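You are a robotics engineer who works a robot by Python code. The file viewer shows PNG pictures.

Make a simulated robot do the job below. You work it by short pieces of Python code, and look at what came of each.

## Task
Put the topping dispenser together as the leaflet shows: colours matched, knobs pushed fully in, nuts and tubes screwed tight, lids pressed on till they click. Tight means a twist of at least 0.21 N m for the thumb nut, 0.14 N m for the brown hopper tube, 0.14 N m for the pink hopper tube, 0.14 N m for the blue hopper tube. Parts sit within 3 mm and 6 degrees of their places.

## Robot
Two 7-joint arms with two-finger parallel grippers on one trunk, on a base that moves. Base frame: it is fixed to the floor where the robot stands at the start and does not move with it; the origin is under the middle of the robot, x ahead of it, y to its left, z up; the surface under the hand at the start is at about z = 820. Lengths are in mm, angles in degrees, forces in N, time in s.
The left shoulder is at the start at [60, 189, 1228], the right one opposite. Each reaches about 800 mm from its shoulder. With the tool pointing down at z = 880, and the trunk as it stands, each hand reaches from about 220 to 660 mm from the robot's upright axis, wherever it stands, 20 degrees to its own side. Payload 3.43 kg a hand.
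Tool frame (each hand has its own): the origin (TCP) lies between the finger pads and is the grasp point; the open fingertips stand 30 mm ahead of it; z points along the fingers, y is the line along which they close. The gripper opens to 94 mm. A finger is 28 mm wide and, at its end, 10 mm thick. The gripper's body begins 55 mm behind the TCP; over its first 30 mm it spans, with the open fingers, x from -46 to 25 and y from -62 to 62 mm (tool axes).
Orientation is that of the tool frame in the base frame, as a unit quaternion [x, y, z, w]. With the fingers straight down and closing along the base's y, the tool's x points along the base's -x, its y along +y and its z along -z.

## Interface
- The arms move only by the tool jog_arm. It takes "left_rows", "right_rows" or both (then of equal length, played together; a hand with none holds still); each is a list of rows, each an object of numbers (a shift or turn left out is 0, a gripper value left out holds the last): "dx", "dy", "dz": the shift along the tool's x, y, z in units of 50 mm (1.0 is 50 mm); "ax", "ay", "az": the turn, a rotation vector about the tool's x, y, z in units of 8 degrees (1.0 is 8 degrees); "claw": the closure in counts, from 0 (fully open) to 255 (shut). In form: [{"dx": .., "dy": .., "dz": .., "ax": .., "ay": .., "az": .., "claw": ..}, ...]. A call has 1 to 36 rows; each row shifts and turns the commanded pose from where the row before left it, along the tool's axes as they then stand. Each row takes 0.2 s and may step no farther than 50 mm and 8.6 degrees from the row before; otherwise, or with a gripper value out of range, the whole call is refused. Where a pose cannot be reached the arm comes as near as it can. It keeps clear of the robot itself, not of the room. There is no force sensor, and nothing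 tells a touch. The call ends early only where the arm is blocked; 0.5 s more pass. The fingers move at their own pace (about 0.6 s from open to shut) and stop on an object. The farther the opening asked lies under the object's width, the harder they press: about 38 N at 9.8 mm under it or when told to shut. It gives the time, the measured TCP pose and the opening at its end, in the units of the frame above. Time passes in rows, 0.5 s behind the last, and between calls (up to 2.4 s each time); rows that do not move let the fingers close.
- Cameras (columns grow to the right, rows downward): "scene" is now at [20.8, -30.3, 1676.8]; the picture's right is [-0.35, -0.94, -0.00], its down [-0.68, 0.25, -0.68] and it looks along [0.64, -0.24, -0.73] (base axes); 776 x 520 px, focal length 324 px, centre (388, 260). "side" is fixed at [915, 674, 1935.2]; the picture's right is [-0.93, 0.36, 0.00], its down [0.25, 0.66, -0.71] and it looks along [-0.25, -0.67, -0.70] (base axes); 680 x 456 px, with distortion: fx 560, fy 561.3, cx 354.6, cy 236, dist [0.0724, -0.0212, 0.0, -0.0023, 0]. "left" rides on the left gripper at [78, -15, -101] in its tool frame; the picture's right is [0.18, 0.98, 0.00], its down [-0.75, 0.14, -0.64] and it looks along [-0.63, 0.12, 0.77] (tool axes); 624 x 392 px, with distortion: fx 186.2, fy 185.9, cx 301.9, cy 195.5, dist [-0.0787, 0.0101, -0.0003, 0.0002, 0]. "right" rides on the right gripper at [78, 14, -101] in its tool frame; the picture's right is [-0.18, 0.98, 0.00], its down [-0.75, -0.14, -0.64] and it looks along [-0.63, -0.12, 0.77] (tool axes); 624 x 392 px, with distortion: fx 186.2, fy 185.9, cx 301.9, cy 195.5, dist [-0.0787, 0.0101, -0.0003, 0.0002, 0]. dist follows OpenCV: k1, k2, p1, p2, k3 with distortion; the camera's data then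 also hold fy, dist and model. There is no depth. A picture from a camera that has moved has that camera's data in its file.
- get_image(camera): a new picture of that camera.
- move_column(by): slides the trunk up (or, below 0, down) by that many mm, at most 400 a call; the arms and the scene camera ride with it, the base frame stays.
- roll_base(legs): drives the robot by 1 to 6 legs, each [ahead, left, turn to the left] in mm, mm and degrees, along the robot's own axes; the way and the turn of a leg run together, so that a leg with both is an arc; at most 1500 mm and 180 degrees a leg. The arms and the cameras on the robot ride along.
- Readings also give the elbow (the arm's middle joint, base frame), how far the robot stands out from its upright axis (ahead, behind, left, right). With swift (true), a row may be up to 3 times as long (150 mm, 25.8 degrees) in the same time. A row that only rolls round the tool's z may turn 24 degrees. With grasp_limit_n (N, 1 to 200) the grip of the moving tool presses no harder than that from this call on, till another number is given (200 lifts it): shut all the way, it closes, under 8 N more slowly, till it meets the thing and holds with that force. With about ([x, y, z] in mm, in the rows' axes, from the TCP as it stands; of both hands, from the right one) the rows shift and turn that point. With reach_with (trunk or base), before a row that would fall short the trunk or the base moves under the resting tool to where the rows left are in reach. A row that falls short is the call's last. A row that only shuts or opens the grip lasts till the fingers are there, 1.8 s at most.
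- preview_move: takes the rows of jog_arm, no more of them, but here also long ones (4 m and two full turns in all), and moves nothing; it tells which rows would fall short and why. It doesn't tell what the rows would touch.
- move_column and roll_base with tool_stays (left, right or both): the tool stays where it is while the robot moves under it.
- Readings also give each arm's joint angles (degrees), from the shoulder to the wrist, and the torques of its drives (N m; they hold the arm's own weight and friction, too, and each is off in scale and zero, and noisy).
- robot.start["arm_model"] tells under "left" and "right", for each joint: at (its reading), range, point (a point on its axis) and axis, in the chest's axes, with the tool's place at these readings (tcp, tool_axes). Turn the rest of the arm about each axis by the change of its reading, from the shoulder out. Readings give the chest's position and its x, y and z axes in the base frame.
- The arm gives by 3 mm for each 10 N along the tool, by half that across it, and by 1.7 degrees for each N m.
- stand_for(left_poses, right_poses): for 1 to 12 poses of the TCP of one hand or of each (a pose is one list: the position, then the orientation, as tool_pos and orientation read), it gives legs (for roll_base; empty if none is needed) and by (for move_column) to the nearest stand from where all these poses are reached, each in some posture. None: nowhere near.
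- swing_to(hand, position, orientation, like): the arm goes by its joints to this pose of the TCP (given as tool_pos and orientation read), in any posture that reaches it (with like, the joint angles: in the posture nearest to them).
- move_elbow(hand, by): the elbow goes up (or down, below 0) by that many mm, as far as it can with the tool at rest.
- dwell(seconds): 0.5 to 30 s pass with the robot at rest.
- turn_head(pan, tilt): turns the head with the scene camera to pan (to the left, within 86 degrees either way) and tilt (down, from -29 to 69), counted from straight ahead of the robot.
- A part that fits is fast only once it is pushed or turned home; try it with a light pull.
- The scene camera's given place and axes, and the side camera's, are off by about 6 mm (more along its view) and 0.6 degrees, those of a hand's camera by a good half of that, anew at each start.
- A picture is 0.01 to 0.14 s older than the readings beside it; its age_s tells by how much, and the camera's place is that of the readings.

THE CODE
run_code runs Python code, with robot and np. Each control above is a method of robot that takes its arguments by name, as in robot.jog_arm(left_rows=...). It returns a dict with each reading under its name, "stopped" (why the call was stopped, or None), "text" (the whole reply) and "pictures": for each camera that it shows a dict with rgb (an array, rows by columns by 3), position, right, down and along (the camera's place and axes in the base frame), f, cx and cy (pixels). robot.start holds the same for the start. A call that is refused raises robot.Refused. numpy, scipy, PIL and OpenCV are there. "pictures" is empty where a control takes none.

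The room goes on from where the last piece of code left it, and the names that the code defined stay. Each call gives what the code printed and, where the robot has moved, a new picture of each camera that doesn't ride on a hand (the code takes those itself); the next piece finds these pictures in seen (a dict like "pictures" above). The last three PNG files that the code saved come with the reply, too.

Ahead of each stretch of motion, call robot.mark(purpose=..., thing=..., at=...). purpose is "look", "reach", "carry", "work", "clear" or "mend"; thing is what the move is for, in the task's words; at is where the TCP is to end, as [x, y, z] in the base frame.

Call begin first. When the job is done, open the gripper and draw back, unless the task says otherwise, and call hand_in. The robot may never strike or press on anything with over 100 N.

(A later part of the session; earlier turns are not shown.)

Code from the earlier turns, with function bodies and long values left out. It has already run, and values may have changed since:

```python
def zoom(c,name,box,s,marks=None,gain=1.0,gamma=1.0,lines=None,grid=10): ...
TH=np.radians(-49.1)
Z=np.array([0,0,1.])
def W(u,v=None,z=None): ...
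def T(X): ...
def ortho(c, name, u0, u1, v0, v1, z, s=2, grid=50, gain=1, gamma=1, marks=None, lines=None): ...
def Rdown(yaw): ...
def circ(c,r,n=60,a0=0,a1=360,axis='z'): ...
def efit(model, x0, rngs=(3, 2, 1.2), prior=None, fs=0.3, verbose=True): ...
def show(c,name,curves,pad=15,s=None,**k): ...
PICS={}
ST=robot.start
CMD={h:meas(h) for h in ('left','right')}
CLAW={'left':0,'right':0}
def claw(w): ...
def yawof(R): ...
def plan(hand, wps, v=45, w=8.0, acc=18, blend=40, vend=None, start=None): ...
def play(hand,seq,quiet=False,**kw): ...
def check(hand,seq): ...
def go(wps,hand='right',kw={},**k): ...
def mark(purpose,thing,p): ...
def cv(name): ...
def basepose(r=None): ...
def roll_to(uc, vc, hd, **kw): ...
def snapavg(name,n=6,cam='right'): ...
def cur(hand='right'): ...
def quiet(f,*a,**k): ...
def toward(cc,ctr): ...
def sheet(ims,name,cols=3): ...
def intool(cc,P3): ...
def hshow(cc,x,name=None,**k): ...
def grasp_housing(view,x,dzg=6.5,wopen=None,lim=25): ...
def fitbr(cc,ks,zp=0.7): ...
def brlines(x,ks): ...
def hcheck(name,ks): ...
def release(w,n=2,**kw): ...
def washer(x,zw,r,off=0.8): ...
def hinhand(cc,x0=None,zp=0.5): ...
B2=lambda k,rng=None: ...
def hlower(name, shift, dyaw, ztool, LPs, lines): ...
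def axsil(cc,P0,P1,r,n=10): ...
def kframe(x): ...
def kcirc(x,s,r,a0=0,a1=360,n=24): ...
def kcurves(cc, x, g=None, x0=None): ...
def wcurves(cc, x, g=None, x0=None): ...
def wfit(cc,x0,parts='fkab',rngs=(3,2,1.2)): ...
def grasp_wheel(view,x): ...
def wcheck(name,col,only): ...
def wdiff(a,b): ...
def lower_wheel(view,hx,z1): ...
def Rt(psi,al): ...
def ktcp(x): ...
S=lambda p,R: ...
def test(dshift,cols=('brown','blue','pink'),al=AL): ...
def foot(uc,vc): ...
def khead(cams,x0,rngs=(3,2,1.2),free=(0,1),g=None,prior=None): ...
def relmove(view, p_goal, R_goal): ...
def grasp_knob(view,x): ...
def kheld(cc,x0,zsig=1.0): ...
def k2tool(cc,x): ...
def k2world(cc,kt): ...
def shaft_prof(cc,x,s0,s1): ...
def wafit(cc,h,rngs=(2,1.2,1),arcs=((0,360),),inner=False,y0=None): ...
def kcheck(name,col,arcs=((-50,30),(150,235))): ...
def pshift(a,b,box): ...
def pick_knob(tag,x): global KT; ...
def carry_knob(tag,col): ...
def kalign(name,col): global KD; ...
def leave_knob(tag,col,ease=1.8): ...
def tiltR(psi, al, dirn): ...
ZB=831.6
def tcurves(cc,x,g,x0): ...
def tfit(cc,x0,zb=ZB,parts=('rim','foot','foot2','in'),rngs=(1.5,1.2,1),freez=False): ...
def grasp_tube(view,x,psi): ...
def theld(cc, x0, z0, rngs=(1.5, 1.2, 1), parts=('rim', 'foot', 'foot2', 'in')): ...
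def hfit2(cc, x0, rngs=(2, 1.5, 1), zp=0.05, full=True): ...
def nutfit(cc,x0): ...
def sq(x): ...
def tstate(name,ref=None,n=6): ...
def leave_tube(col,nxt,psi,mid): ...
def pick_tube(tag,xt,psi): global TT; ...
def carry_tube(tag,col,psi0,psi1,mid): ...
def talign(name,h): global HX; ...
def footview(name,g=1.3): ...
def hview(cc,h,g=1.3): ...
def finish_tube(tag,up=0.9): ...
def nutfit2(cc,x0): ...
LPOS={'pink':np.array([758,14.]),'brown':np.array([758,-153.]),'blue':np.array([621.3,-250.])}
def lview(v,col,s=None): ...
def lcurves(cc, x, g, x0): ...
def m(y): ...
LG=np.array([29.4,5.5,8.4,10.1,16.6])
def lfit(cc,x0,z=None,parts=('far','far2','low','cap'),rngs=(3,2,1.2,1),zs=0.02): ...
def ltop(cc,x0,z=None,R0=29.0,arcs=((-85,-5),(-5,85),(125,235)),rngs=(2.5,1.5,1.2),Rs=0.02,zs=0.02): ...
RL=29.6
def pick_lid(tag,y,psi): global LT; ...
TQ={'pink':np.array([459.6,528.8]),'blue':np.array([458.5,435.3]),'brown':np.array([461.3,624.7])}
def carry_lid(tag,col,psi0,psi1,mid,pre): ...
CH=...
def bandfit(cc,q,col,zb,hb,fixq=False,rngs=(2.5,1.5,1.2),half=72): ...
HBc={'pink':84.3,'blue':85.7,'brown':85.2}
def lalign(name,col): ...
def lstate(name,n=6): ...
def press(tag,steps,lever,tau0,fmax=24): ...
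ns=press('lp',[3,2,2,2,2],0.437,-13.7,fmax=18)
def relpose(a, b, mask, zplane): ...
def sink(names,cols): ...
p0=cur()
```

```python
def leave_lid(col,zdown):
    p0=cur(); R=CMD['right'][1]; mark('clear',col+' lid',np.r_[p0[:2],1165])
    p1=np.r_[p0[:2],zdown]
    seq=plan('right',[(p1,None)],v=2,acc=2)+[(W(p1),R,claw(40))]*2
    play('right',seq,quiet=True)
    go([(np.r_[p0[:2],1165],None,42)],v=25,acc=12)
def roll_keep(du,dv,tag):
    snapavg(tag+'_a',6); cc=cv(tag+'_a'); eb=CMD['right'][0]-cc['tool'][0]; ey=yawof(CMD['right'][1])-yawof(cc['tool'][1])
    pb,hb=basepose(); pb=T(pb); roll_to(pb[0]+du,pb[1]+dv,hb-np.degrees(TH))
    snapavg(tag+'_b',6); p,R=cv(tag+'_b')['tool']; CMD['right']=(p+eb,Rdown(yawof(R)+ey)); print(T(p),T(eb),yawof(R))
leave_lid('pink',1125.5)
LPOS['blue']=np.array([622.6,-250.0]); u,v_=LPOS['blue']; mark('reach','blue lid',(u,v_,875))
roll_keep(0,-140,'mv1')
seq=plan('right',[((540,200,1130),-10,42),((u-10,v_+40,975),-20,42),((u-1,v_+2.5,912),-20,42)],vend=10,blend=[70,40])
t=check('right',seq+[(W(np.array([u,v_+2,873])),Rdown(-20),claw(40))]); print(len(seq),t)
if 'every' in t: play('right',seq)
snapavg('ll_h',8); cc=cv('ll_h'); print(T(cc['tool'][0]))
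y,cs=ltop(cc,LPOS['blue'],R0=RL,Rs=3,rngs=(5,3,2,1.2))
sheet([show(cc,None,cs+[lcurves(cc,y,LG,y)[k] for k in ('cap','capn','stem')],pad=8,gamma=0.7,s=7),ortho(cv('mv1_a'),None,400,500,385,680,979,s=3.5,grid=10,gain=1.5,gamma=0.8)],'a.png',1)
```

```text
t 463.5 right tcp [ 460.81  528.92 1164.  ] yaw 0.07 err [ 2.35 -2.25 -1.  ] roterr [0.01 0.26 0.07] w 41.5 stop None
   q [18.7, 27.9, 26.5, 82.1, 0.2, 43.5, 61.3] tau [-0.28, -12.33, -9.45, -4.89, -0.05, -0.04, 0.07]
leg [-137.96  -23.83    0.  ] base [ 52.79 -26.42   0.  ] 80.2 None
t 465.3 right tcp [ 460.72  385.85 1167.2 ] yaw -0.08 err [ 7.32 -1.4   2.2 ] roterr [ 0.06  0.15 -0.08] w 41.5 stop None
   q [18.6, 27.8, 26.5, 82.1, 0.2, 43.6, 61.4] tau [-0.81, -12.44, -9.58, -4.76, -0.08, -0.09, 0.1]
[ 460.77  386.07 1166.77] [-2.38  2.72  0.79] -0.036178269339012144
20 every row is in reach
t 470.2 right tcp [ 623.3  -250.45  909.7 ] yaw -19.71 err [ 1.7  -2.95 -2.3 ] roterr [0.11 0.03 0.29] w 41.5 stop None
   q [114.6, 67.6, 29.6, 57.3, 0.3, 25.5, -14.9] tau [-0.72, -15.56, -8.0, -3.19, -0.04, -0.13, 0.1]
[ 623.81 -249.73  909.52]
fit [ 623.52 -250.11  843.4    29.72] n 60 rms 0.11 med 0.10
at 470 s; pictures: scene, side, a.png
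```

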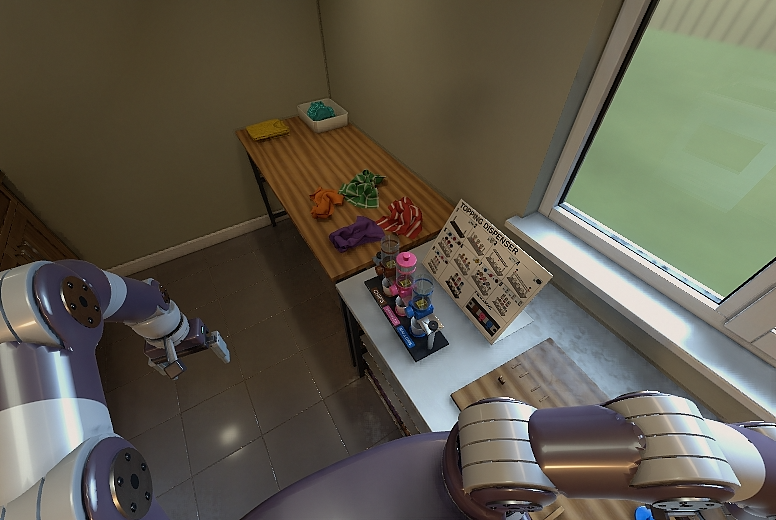

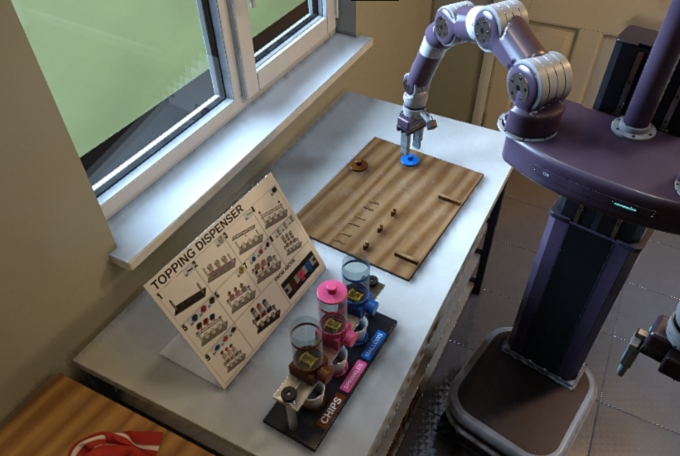

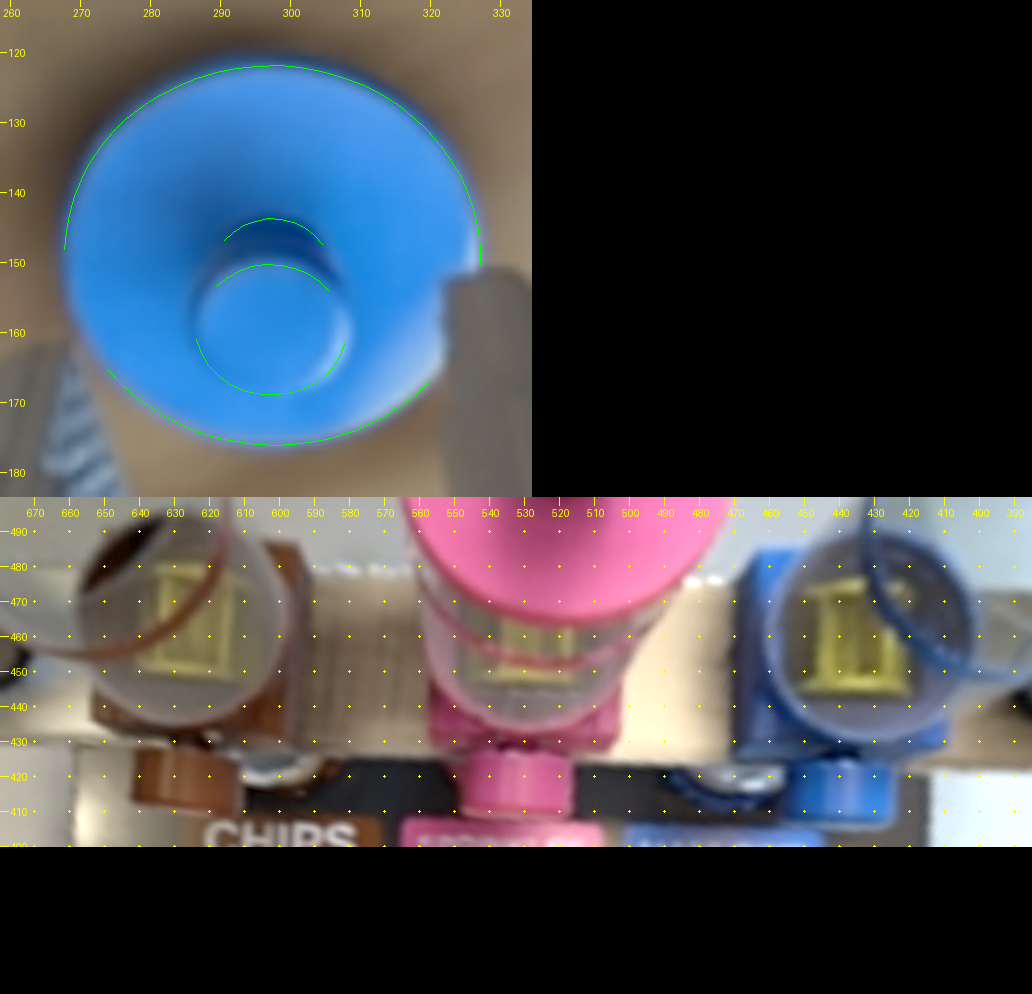

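```python
im=pick_lid('ll',y,-20)
def carry_lid(tag,col,psi0,psi1,mid,pre,bias):
    q=TQ[col]; mark('carry',col+' lid',(q[0],q[1],1122)); p0=cur()
    tgt=np.array([q[0],q[1],1140.5])+bias
    seq=plan('right',[(p0+[-4,2,70],psi0),(mid,(psi0+psi1)/2),(tgt+pre,psi1),(tgt,psi1)],vend=7,blend=[40,60,14])
    t=check('right',seq); print(len(seq),t)
    if 'every' not in t: return False
    play('right',seq); return True
if abs(ST['right_gripper_width']-20)<1 and carry_lid('ll','blue',-20,0,(545,150,1125),[6,-28,16],[-1.8,2.0,1.8]):
    snapavg('ll_1',10); d,l_,im2=lalign('ll_1','blue'); sheet([im,im2],'a.png')
```

```text
every row is in reach
t 472.4 right tcp [ 623.22 -248.39  874.7 ] yaw -20.38 err [ 1.91 -0.52 -2.78] roterr [ 0.12  0.07 -0.2 ] w 20.5 stop None
   q [114.5, 75.0, 27.8, 52.0, 0.0, 25.2, -14.0] tau [-0.35, -14.92, -8.36, -3.74, -0.14, -0.01, 0.11]
fit [ 623.16 -247.8   843.87   29.6 ] n 32 rms 0.35 med 0.18
[ 623.22 -248.49  874.26] [ 0.22  0.62 30.38]
23 every row is in reach
t 478.0 right tcp [ 458.14  436.64 1138.8 ] yaw -0.19 err [ 1.44 -0.66 -3.5 ] roterr [-0.14  0.31 -0.19] w 20.4 stop None
   q [15.7, 39.1, 22.8, 71.4, 0.4, 46.7, 64.3] tau [-0.1, -14.66, -9.89, -4.82, -0.05, -0.04, 0.07]
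fit [456.69 436.05  85.7 ] n 36 rms 0.23 med 0.10
fit [456.99 435.81] n 22 rms 0.14 med 0.06
fit [ 456.22  437.74 1108.77   29.59] n 30 rms 0.37 med 0.33
lid [ 457.82  437.47 1108.77] now [456.22 437.74] band [456.69 436.05] foot [456.99 435.81] d [-1.13 -1.42]
at 478 s; pictures: scene, side, a.png
```

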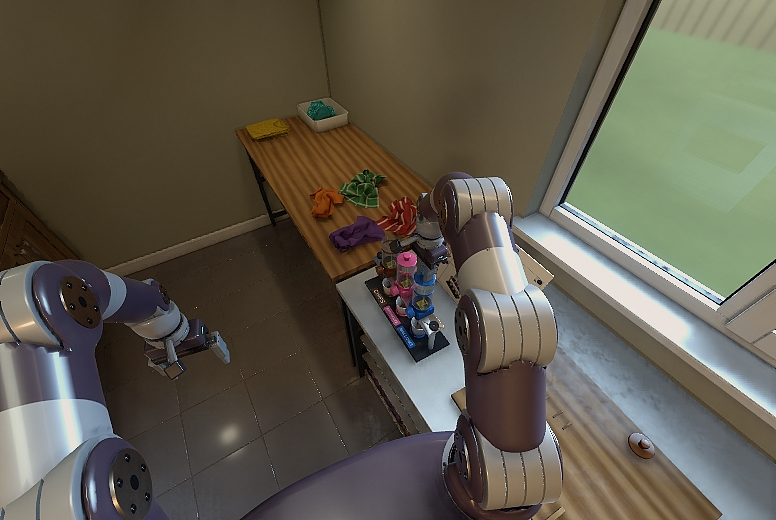

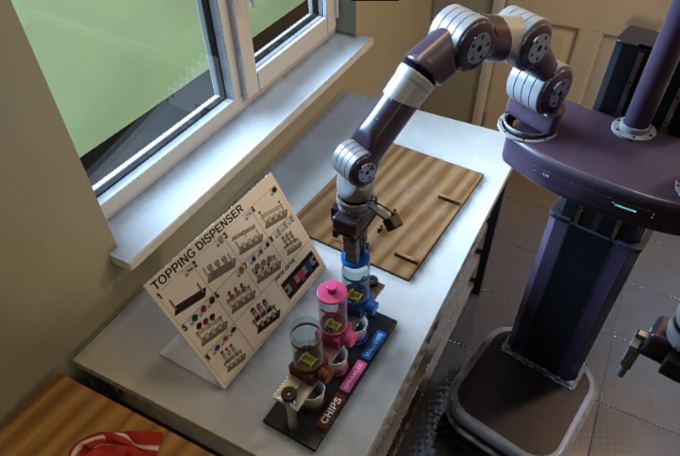

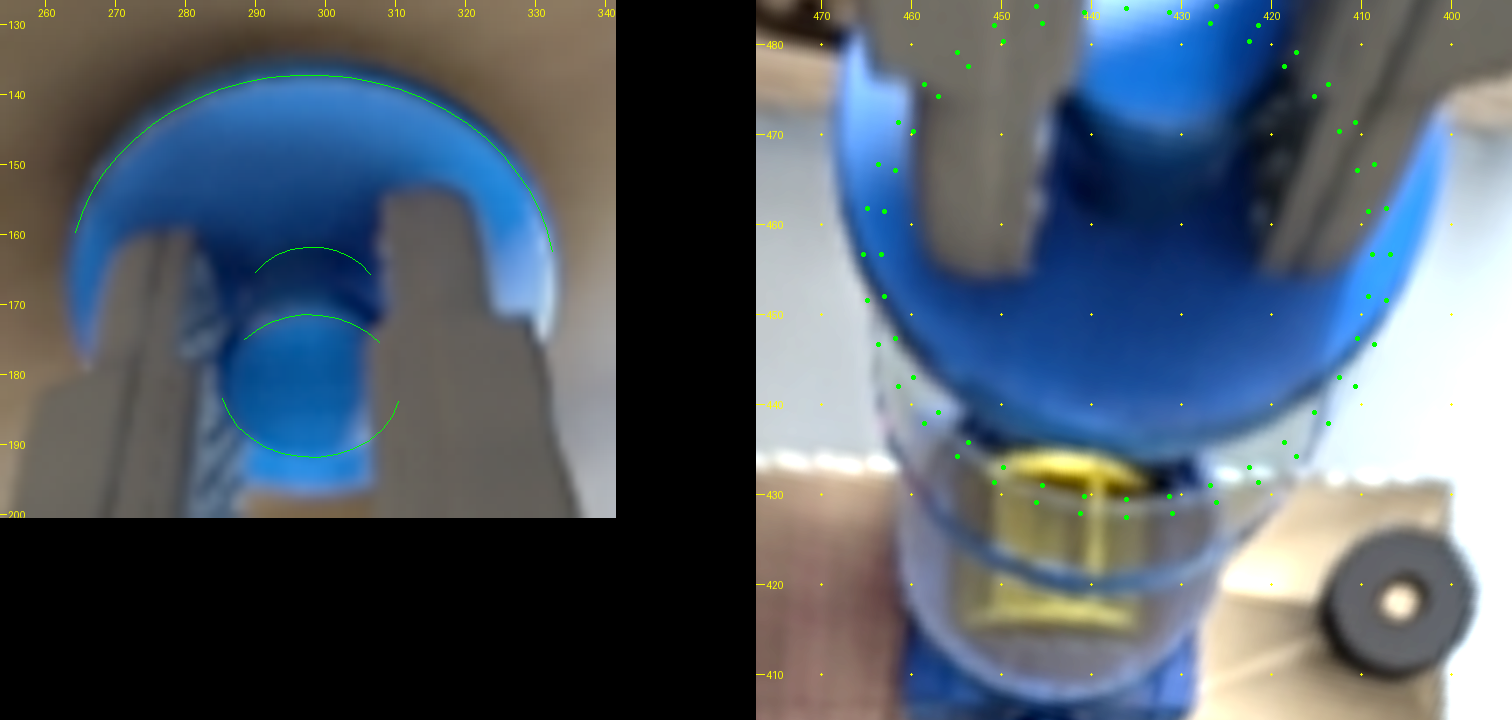

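```python
def seat_lid(tag,col,d,l_,lever,others):
    global Z0
    t0=ST['right_joint torques'][1]
    p0=cur(); Z0=p0[2]-(l_[2]-1109.1)     # same reference as for the pink lid
    go([(p0+[d[0],d[1],-4],None),(np.r_[p0[:2]+d,Z0-11],None)],v=3,acc=3,blend=1.5,vend=1.5)
    lstate(tag+'_2'); F=(ST['right_joint torques'][1]-t0)/lever; print('F',F)
    if F>3: return False
    mark('work',col+' lid',(*TQ[col],1124))
    go([(np.r_[cur()[:2],Z0-23.0],None)],v=1.6,acc=1.6)
    lstate(tag+'_3'); print('F',(ST['right_joint torques'][1]-t0)/lever); snapavg(tag+'_3s',6,'side')
    print('in hand',pshift(tag+'_2',tag+'_3',(284,108,314,133)),'pink was',pshift('lp_2','lp_p4',(284,108,314,133)))
    return True
ok=seat_lid('ll','blue',d,l_,0.48,None)
sheet([zoom(PICS[n],None,(258,95,340,200),5,gamma=0.7) for n in (['ll_2','ll_3'] if ok else ['ll_2'])],'a.png')
```

```text
t 479.2 right tcp [ 457.7   434.91 1128.7 ] yaw -0.19 err [ 2.13 -0.97 -2.93] roterr [-0.14  0.31 -0.19] w 20.4 stop None
   q [15.7, 39.8, 23.4, 71.5, 0.4, 45.4, 64.3] tau [-0.42, -14.7, -9.63, -4.58, -0.09, -0.15, 0.11]
ll_2 cmd z 1131.6 plate [ 457.36  435.45 1098.29] tau [-0.42, -14.7, -9.63, -4.58, -0.09, -0.15, 0.11] w 20.4
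F -0.08333333333333157
t 481.4 right tcp [ 456.85  435.91 1124.1 ] yaw -0.19 err [1.28 0.04 4.47] roterr [ 0.1   0.05 -0.19] w 20.4 stop None
   q [15.7, 40.7, 23.5, 71.0, 0.3, 44.8, 64.4] tau [-0.5, -7.92, -4.8, -2.18, -0.05, -0.26, 0.1]
ll_3 cmd z 1119.6 plate [ 456.78  436.11 1094.37] tau [-0.5, -7.92, -4.8, -2.18, -0.05, -0.26, 0.1] w 20.4
F 14.041666666666668
in hand (array([-0.71,  1.68], dtype=float32), 0.889) pink was (array([-0.7 ,  1.04], dtype=float32), 0.923)
at 481 s; pictures: scene, side, a.png
```

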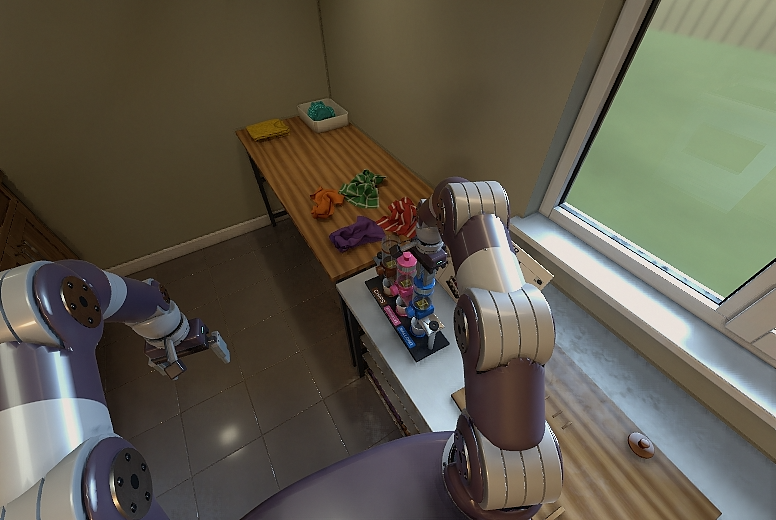

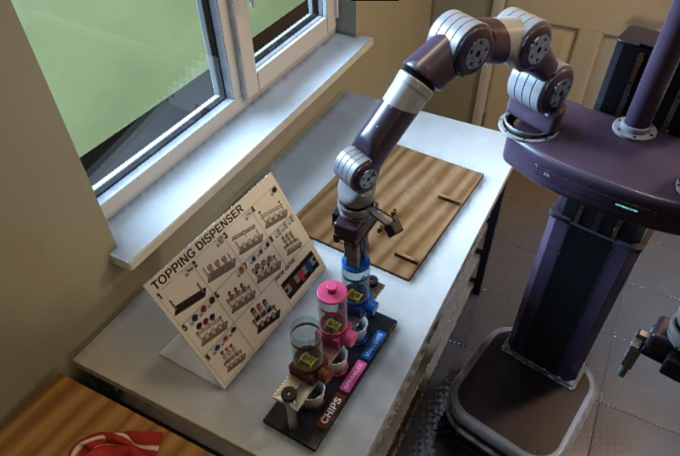

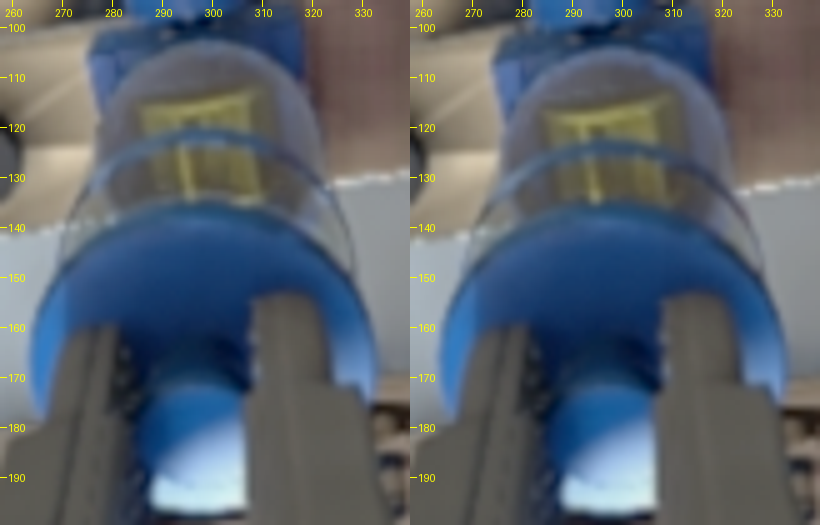

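```python
go([(np.r_[cur()[:2],Z0-12.6],None)],v=3,acc=3,vend=1.5)
cc=lstate('ll_4'); sd=snapavg('ll_4s',6,'side')
print('housing',pshift('ll_3s','ll_4s',(349,298,380,316)),'in hand',pshift('ll_3','ll_4',(284,108,314,133)),'vs unpressed',pshift('ll_2','ll_4',(284,108,314,133)))
sheet([zoom(PICS[n],None,(325,235,395,330),7,gamma=0.7) for n in ('ll_3s','ll_4s')],'a.png')
```

```text
t 482.7 right tcp [ 456.38  435.52 1126.7 ] yaw -0.08 err [ 0.81 -0.35 -3.33] roterr [-0.14  0.31 -0.08] w 20.4 stop None
   q [15.7, 40.0, 23.5, 71.4, 0.4, 45.2, 64.3] tau [-0.36, -14.71, -10.61, -5.42, 0.0, -0.04, 0.05]
ll_4 cmd z 1130.0 plate [ 457.13  436.09 1096.72] tau [-0.36, -14.71, -10.61, -5.42, 0.0, -0.04, 0.05] w 20.4
housing (array([ 0.11, -0.6 ], dtype=float32), 0.979) in hand (array([0.11, 0.02], dtype=float32), 0.984) vs unpressed (array([-0.63,  1.76], dtype=float32), 0.875)
at 483 s; pictures: scene, side, a.png
```

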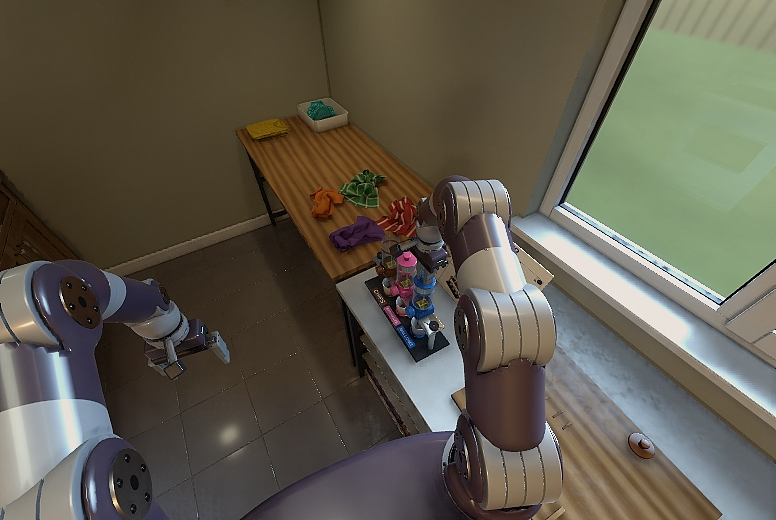

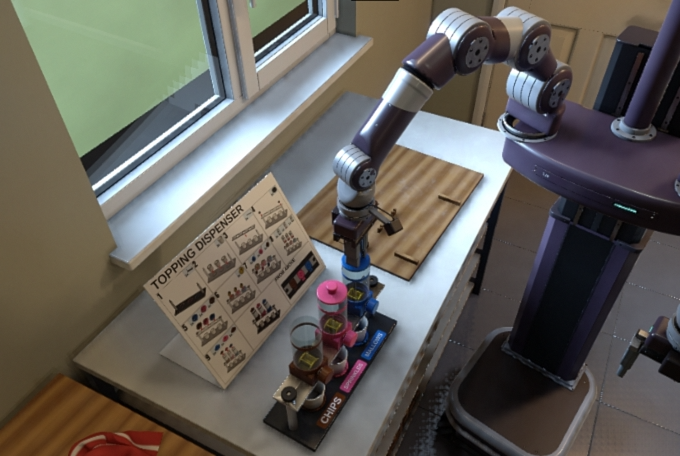

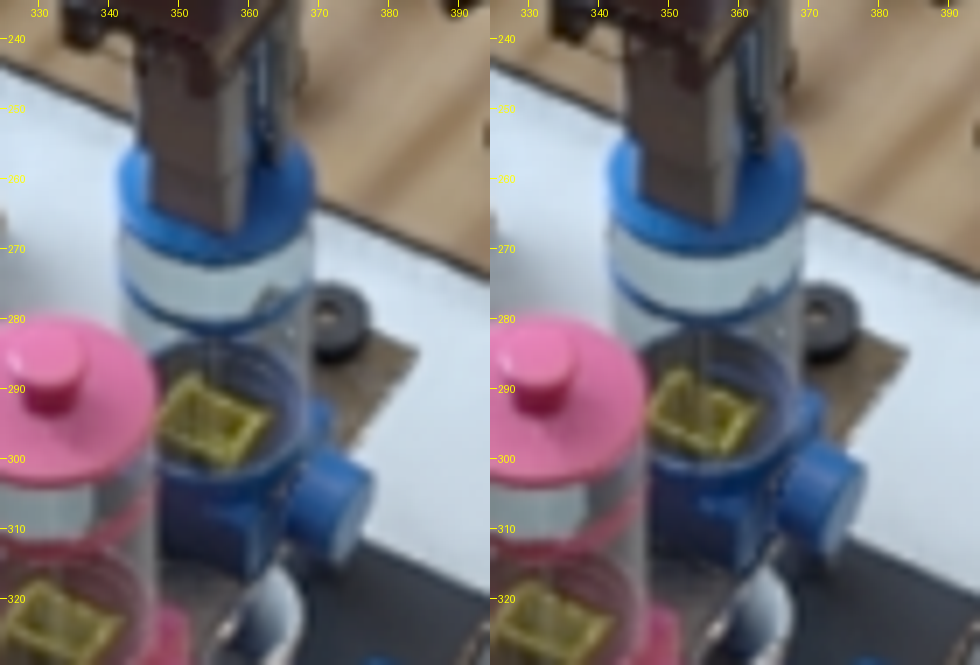

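```python
p0=cur(); R=CMD['right'][1]; mark('clear','blue lid',np.r_[p0[:2],1160])
p1=np.r_[p0[:2],Z0-15.8]
play('right',plan('right',[(p1,None)],v=2,acc=2)+[(W(p1),R,claw(40))]*2,quiet=True)
LPOS['brown']=np.array([753.5,-152.]); u,v_=LPOS['brown']; mark('reach','brown lid',(u,v_,875))
seq=plan('right',[(np.r_[p0[:2],1172],None,42),((590,170,1130),-10,42),((u-18,v_+30,970),-20,42),((u-1.5,v_+2,914),-20,42)],vend=10,blend=[14,70,40])
t=check('right',seq+[(W(np.array([u-1.5,v_+2,875])),Rdown(-20),claw(40))]); print(len(seq),t)
if 'every' in t:
    play('right',seq)
    snapavg('lb_h',10); cc=cv('lb_h'); print(T(cc['tool'][0]))
    y,cs=ltop(cc,LPOS['brown'],R0=RL,rngs=(5,3,2,1.2)); ltop(cc,y,R0=RL,Rs=3)
    show(cc,'a.png',cs+[lcurves(cc,y,LG,y)[k] for k in ('cap','capn','stem')],pad=10,gamma=0.8,gain=1.3,s=9)
```

```text
21 every row is in reach
t 489.0 right tcp [ 752.16 -151.18  910.6 ] yaw -19.71 err [ 0.16 -1.18 -3.4 ] roterr [0.02 0.36 0.29] w 41.9 stop None
   q [97.4, 87.3, 12.3, 35.9, -0.2, 44.8, 2.6] tau [-0.36, -17.03, -9.33, -4.6, -0.06, -0.12, 0.06]
[ 753.29 -151.51  910.36]
fit [ 756.13 -146.04  843.4    29.55] n 56 rms 0.47 med 0.19
fit [ 756.   -146.03  843.4    29.35] n 57 rms 0.54 med 0.20
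at 489 s; pictures: scene, side, a.png
```

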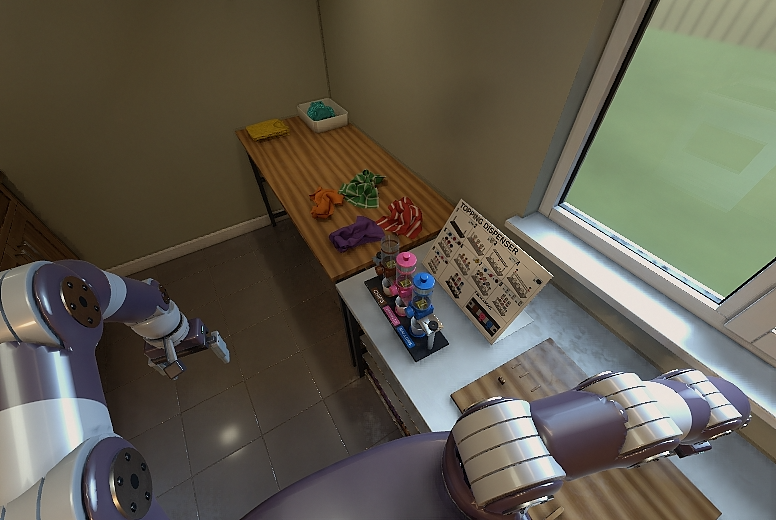

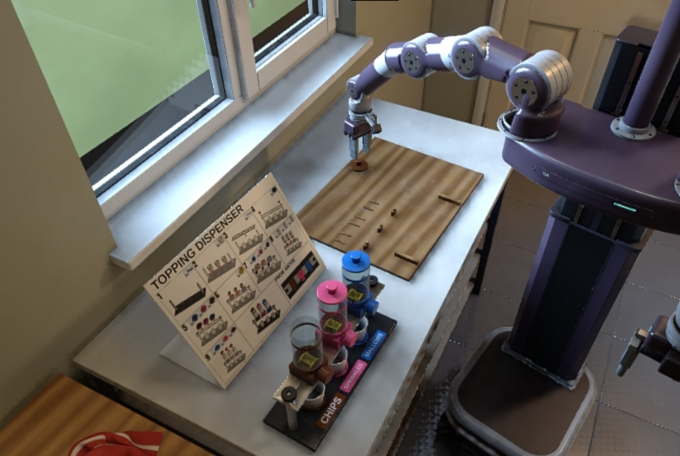

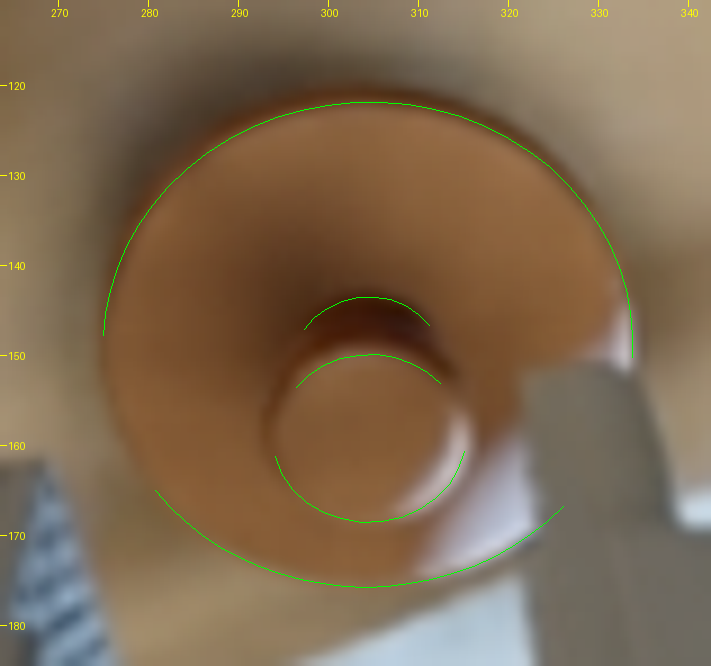

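```python
im=pick_lid('lb',y,-20)
if abs(ST['right_gripper_width']-20.2)<1:
    q=TQ['brown']; mark('carry','brown lid',(q[0],q[1],1122)); p0=cur()
    seq=plan('right',[(p0+[-4,2,70],-20),((600,150,1175),-10),((q[0]-1,q[1]-185+1.5,1183),0)],vend=12,blend=[40,70])
    t=check('right',seq); print(len(seq),t)
    if 'every' in t:
        play('right',seq)
        roll_keep(0,185,'mv2')
        snapavg('lb_0',8); d,l_,im2=lalign('lb_0','brown'); sheet([im,im2],'a.png')
```

```text
every row is in reach
t 491.4 right tcp [ 754.48 -146.05  876.7 ] yaw -20.28 err [-0.36 -1.52 -1.94] roterr [-0.1   0.19  0.01] w 20.0 stop None
   q [96.7, 97.4, 7.6, 28.8, 0.0, 45.9, 3.7] tau [0.27, -16.99, -8.8, -4.58, -0.03, -0.24, 0.06]
fit [ 755.83 -146.14  844.27   29.6 ] n 29 rms 0.51 med 0.08
[ 754.88 -146.01  876.27] [-0.76  0.24 32.  ]
21 every row is in reach
t 496.8 right tcp [ 461.83  438.61 1179.7 ] yaw -0.19 err [ 1.53 -2.59 -3.3 ] roterr [ 0.15 -0.06 -0.19] w 20.0 stop None
   q [15.8, 35.7, 21.4, 70.5, 0.0, 52.2, 64.4] tau [0.07, -13.85, -10.12, -5.42, -0.02, -0.1, 0.03]
leg [182.36  31.17  -0.  ] base [ 57.64 160.17   0.  ] 80.2 None
t 498.9 right tcp [ 463.01  625.85 1179.4 ] yaw -0.29 err [-2.96 -1.08 -3.6 ] roterr [-0.2   0.16 -0.19] w 20.0 stop None
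   q [15.9, 36.0, 21.3, 70.3, 0.3, 52.5, 64.2] tau [0.32, -14.5, -9.89, -5.1, -0.01, -0.08, 0.03]
[ 462.96  625.07 1179.19] [-1.62  1.84  2.73] -0.21499895619658832
fit [459.12 623.94  85.2 ] n 16 rms 0.53 med 0.20
fit [460.99 624.44] n 22 rms 0.25 med 0.08
fit [ 462.02  625.69 1147.19   29.59] n 32 rms 0.28 med 0.16
lid [ 463.57  625.2  1147.19] now [462.02 625.69] band [459.12 623.94] foot [460.99 624.44] d [-4.44 -1.26]
at 499 s; pictures: scene, side, a.png
```

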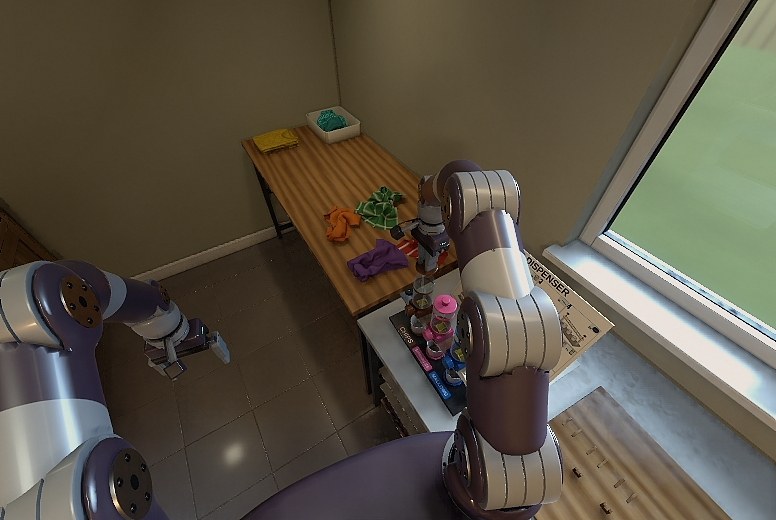

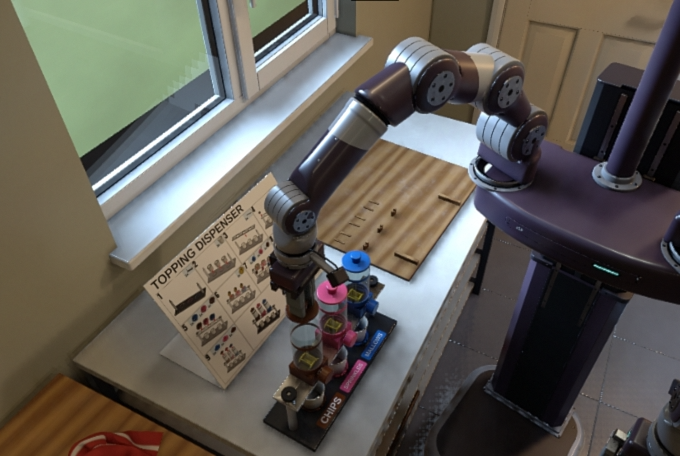

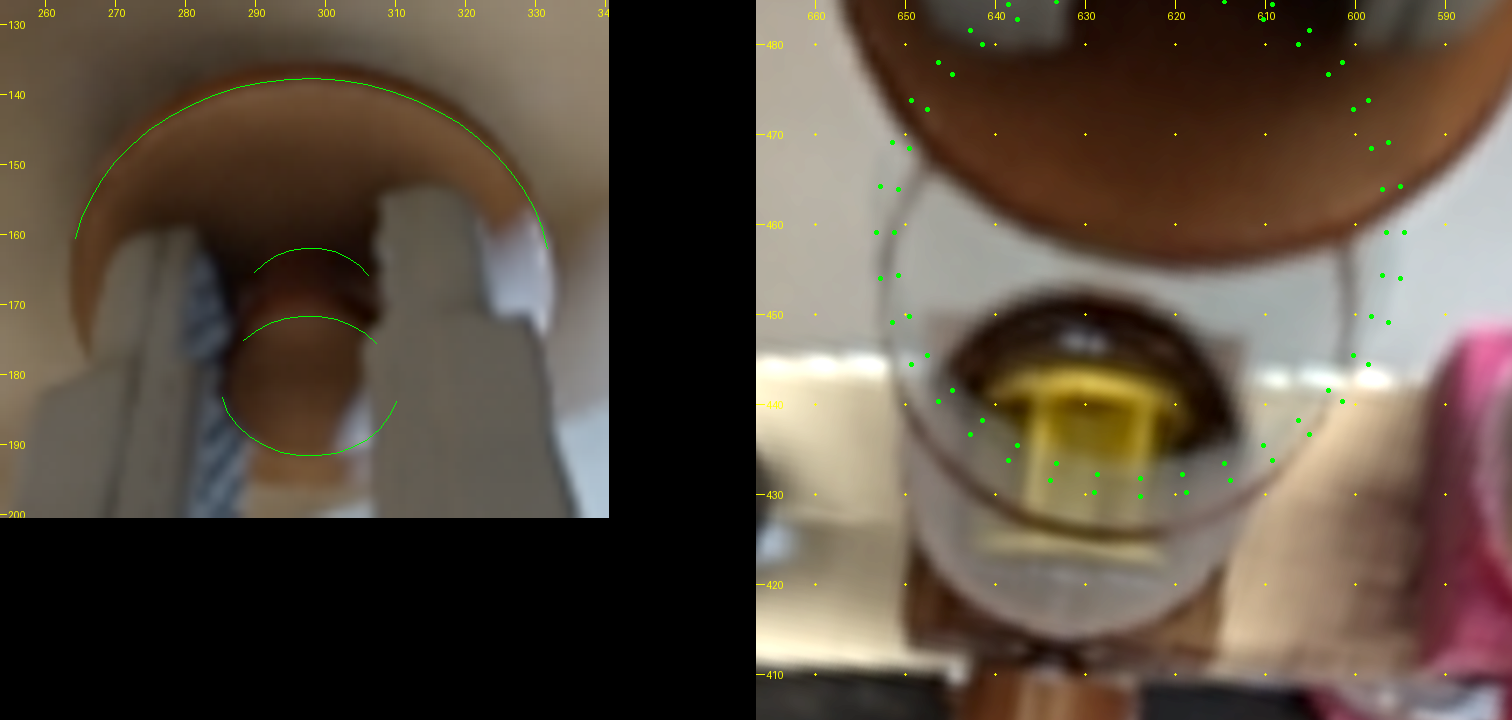

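```python
CH['brown']=dict(mode='ridge',pol=-1,thr=3)
y_,_=bandfit(cv('tb_h'),[735.14,-250.73],'brown',ZB,84,True,rngs=(1.5,1.2)); HBc['brown']=84.5
d,l_,im2=lalign('lb_0','brown')
p0=cur(); dz=1109.1-l_[2]
go([(p0+[d[0],d[1],dz*0.55],None),(p0+[d[0],d[1],dz],None)],v=14,acc=9,blend=8,vend=5)
snapavg('lb_1',10); d,l_,im2=lalign('lb_1','brown'); im2.save('a.png')
```

```text
fit [ 735.14 -250.73   84.31] n 34 rms 0.42 med 0.25
fit [460.87 624.31  84.5 ] n 39 rms 0.10 med 0.10
fit [461.   624.45] n 22 rms 0.24 med 0.05
fit [ 462.02  625.69 1147.19   29.59] n 32 rms 0.28 med 0.16
lid [ 463.57  625.2  1147.19] now [462.02 625.69] band [460.87 624.31] foot [461.   624.45] d [-2.69 -0.89]
t 500.1 right tcp [ 459.42  622.47 1142.1 ] yaw -0.29 err [ 0.78 -3.55 -1.73] roterr [-0.15  0.06 -0.18] w 20.0 stop None
   q [15.6, 38.7, 23.5, 70.3, 0.3, 47.5, 64.4] tau [-0.21, -14.96, -9.72, -4.69, -0.03, -0.15, 0.06]
fit [460.87 625.47  84.5 ] n 39 rms 0.24 med 0.19
fit [461.07 625.42] n 22 rms 0.24 med 0.05
fit [ 459.13  623.39 1109.27   29.59] n 24 rms 0.38 med 0.30
lid [ 460.56  622.99 1109.27] now [459.13 623.39] band [460.87 625.47] foot [461.07 625.42] d [0.31 2.49]
at 500 s; pictures: scene, side, a.png
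```

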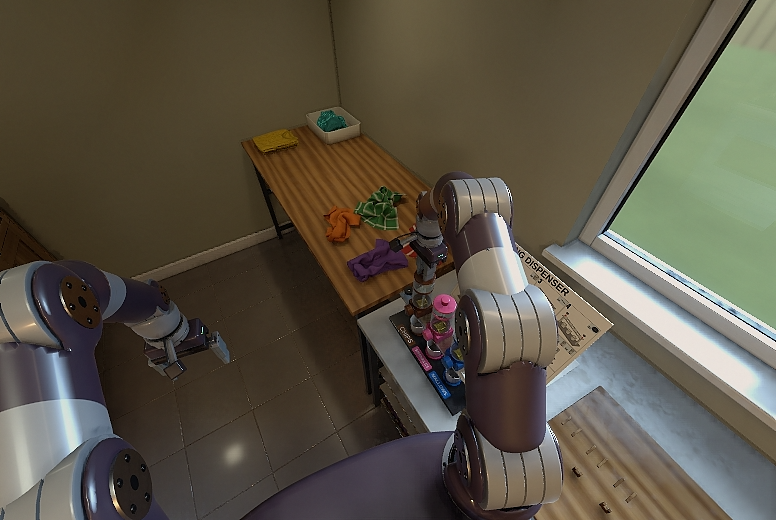

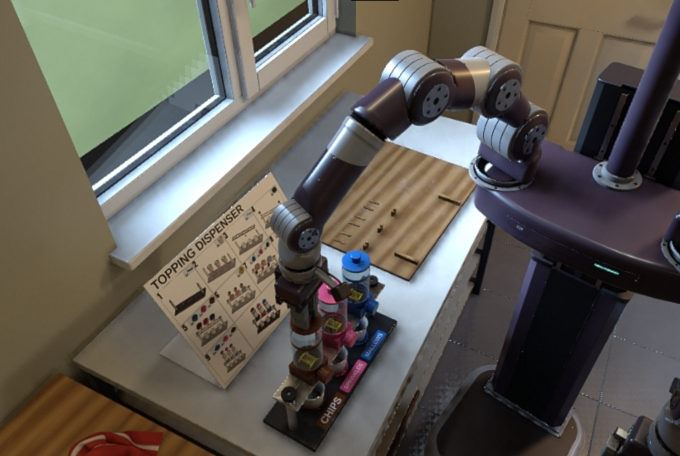

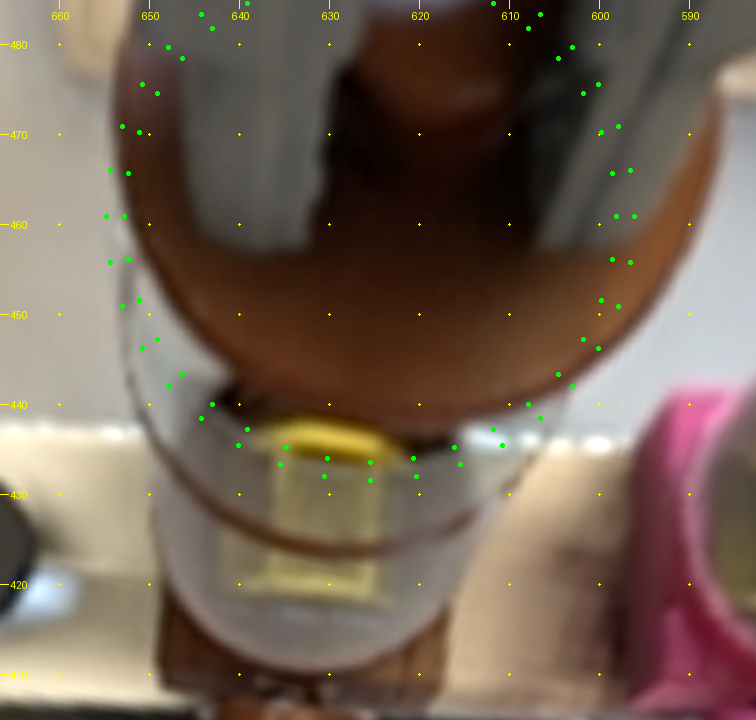

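```python
ok=seat_lid('lb','brown',np.array([0.35,2.1]),l_,0.487,None)
sheet([zoom(PICS[n],None,(258,95,340,200),5,gamma=0.7) for n in (['lb_2','lb_3'] if ok else ['lb_2'])],'a.png')
```

```text
t 501.6 right tcp [ 459.84  625.55 1131.8 ] yaw -0.19 err [ 0.85 -2.57 -0.86] roterr [ 0.01  0.26 -0.08] w 20.0 stop None
   q [15.5, 40.3, 23.7, 69.3, 0.3, 46.6, 64.5] tau [-0.32, -14.34, -10.05, -5.11, -0.04, -0.06, 0.07]
lb_2 cmd z 1132.7 plate [ 461.43  625.12 1099.38] tau [-0.32, -14.34, -10.05, -5.11, -0.04, -0.06, 0.07] w 20.0
F 1.273100616016429
t 503.6 right tcp [ 459.33  624.8  1124.9 ] yaw -0.19 err [ 0.33 -3.32  4.24] roterr [ 0.51 -0.02 -0.08] w 20.0 stop None
   q [15.6, 41.0, 24.0, 69.1, 0.4, 45.5, 64.4] tau [-0.15, -8.53, -5.42, -2.37, -0.05, 0.06, 0.05]
lb_3 cmd z 1120.7 plate [ 460.97  625.47 1093.51] tau [-0.15, -8.53, -5.42, -2.37, -0.05, 0.06, 0.05] w 20.0
F 13.203285420944562
in hand (array([-0.8 ,  1.45], dtype=float32), 0.883) pink was (array([-0.7 ,  1.04], dtype=float32), 0.923)
at 504 s; pictures: scene, side, a.png
```

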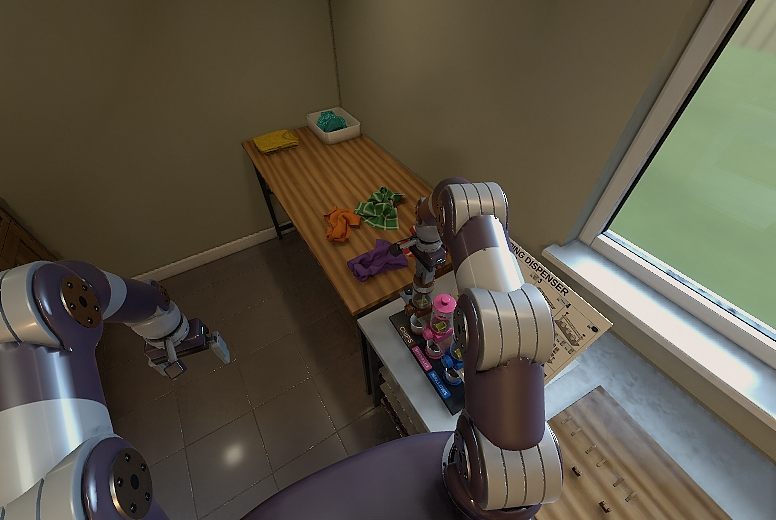

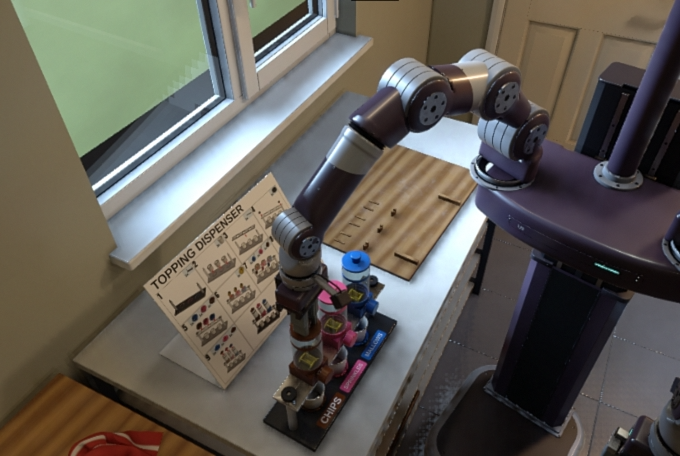

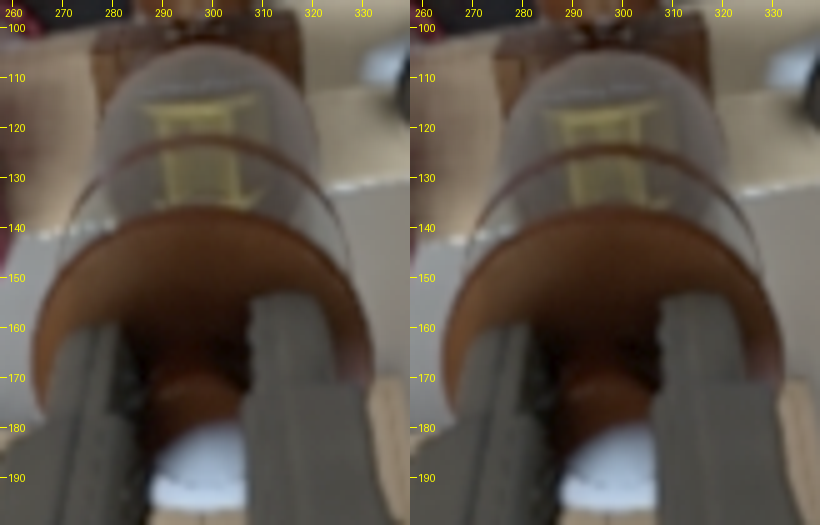

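```python
go([(np.r_[cur()[:2],Z0-12.9],None)],v=3,acc=3,vend=1.5)
cc=lstate('lb_4',10); sd=snapavg('lb_4s',6,'side')
print('housing',pshift('lb_3s','lb_4s',(288,364,334,388)),'in hand',pshift('lb_3','lb_4',(284,108,314,133)),'vs unpressed',pshift('lb_2','lb_4',(284,108,314,133)))
ortho(cc,'a.png',400,500,490,720,980,s=6,grid=10,gain=1.6,gamma=0.8)
```

```text
t 504.8 right tcp [ 461.28  624.3  1128.5 ] yaw -0.19 err [ 2.28 -3.82 -2.26] roterr [ 0.21  0.1  -0.08] w 20.0 stop None
   q [15.6, 40.4, 23.9, 69.5, 0.4, 45.9, 64.4] tau [-0.09, -15.55, -9.87, -4.55, -0.08, 0.16, 0.07]
lb_4 cmd z 1130.8 plate [ 462.1   624.71 1096.35] tau [-0.09, -15.55, -9.87, -4.55, -0.08, 0.16, 0.07] w 20.0
housing (array([-0.02, -0.43], dtype=float32), 0.951) in hand (array([0.15, 0.05], dtype=float32), 0.99) vs unpressed (array([-0.74,  1.48], dtype=float32), 0.945)
at 505 s; pictures: scene, side, a.png
```

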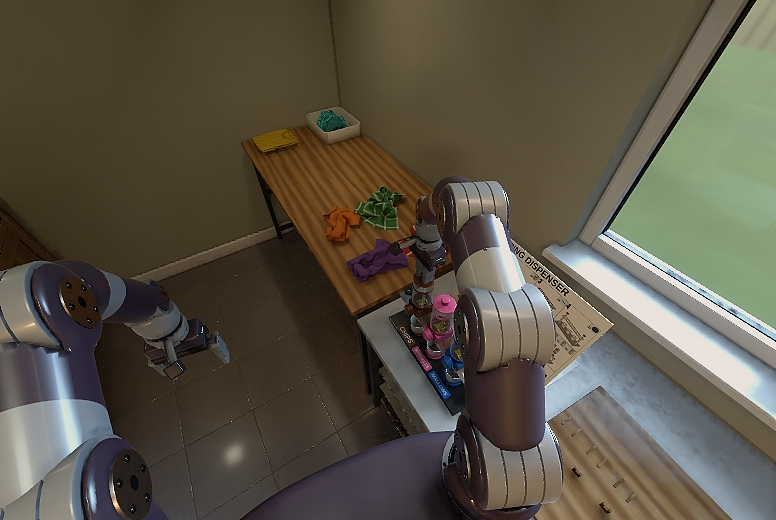

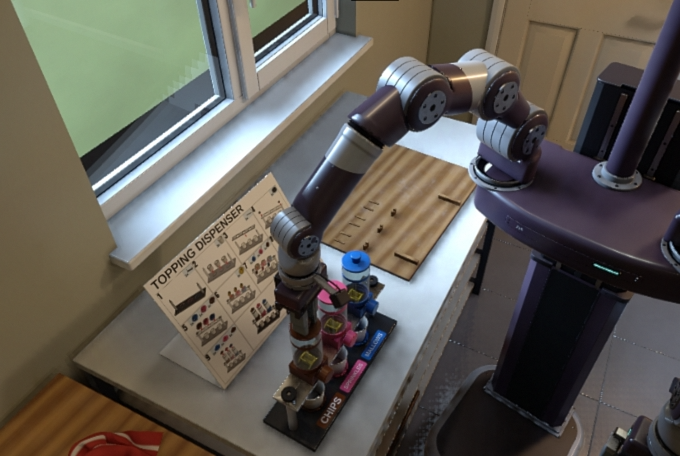

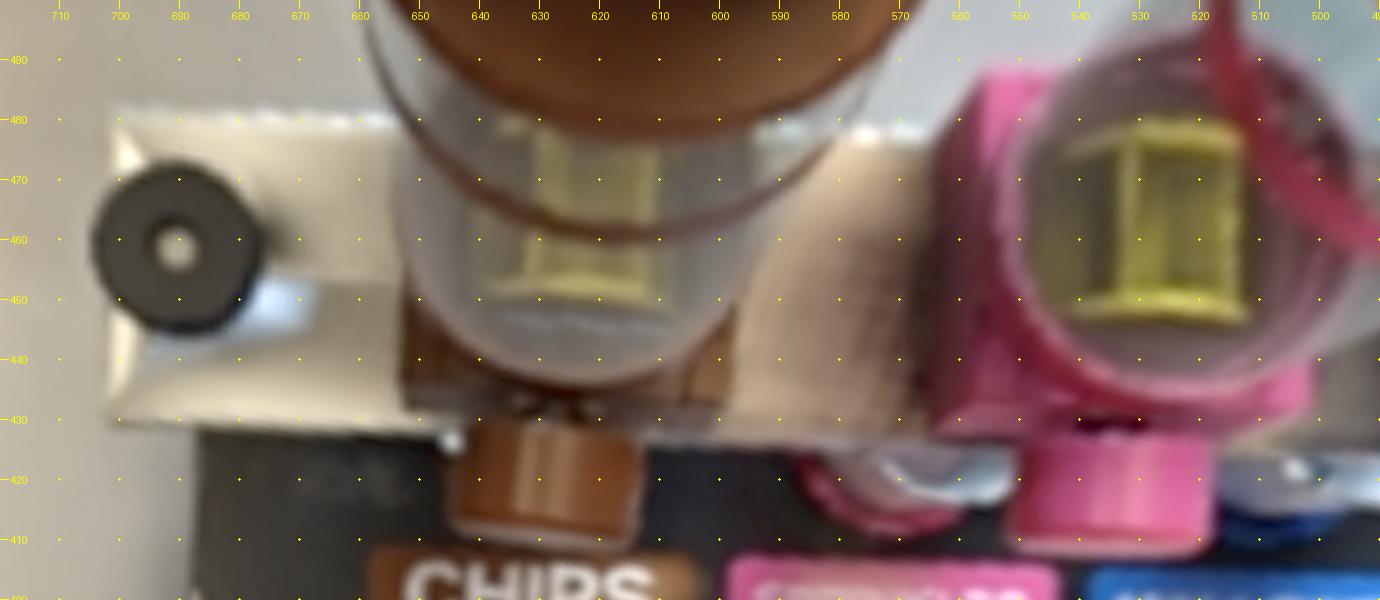

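```python
p0=cur(); yw=yawof(CMD['right'][1])
seq=[(W(p0+[-0.1,0.1,-0.3]),Rdown(yw+1.4),255),(W(p0+[-0.2,0.2,-0.9]),Rdown(yw+2.8),255),(W(p0+[-0.2,0.2,-2.0]),Rdown(yw+2.8),255),(W(np.r_[p0[:2]+[-0.2,0.2],Z0-16.3]),Rdown(yw+2.8),255)]
play('right',seq)
cc=lstate('lb_5',10)
ortho(cc,'a.png',400,500,490,720,979.2,s=6,grid=10,gain=1.6,gamma=0.8)
```

```text
t 505.9 right tcp [ 460.46  625.81 1124.9 ] yaw 2.43 err [ 1.66 -2.52 -2.46] roterr [ 0.06  0.41 -0.26] w 20.0 stop None
   q [15.5, 41.0, 23.8, 69.0, 0.4, 46.2, 61.8] tau [-0.44, -14.71, -10.49, -5.25, -0.12, -0.07, 0.1]
lb_5 cmd z 1127.4 plate [ 461.31  625.79 1093.63] tau [-0.44, -14.71, -10.49, -5.25, -0.12, -0.07, 0.1] w 20.0
at 506 s; pictures: scene, side, a.png
```

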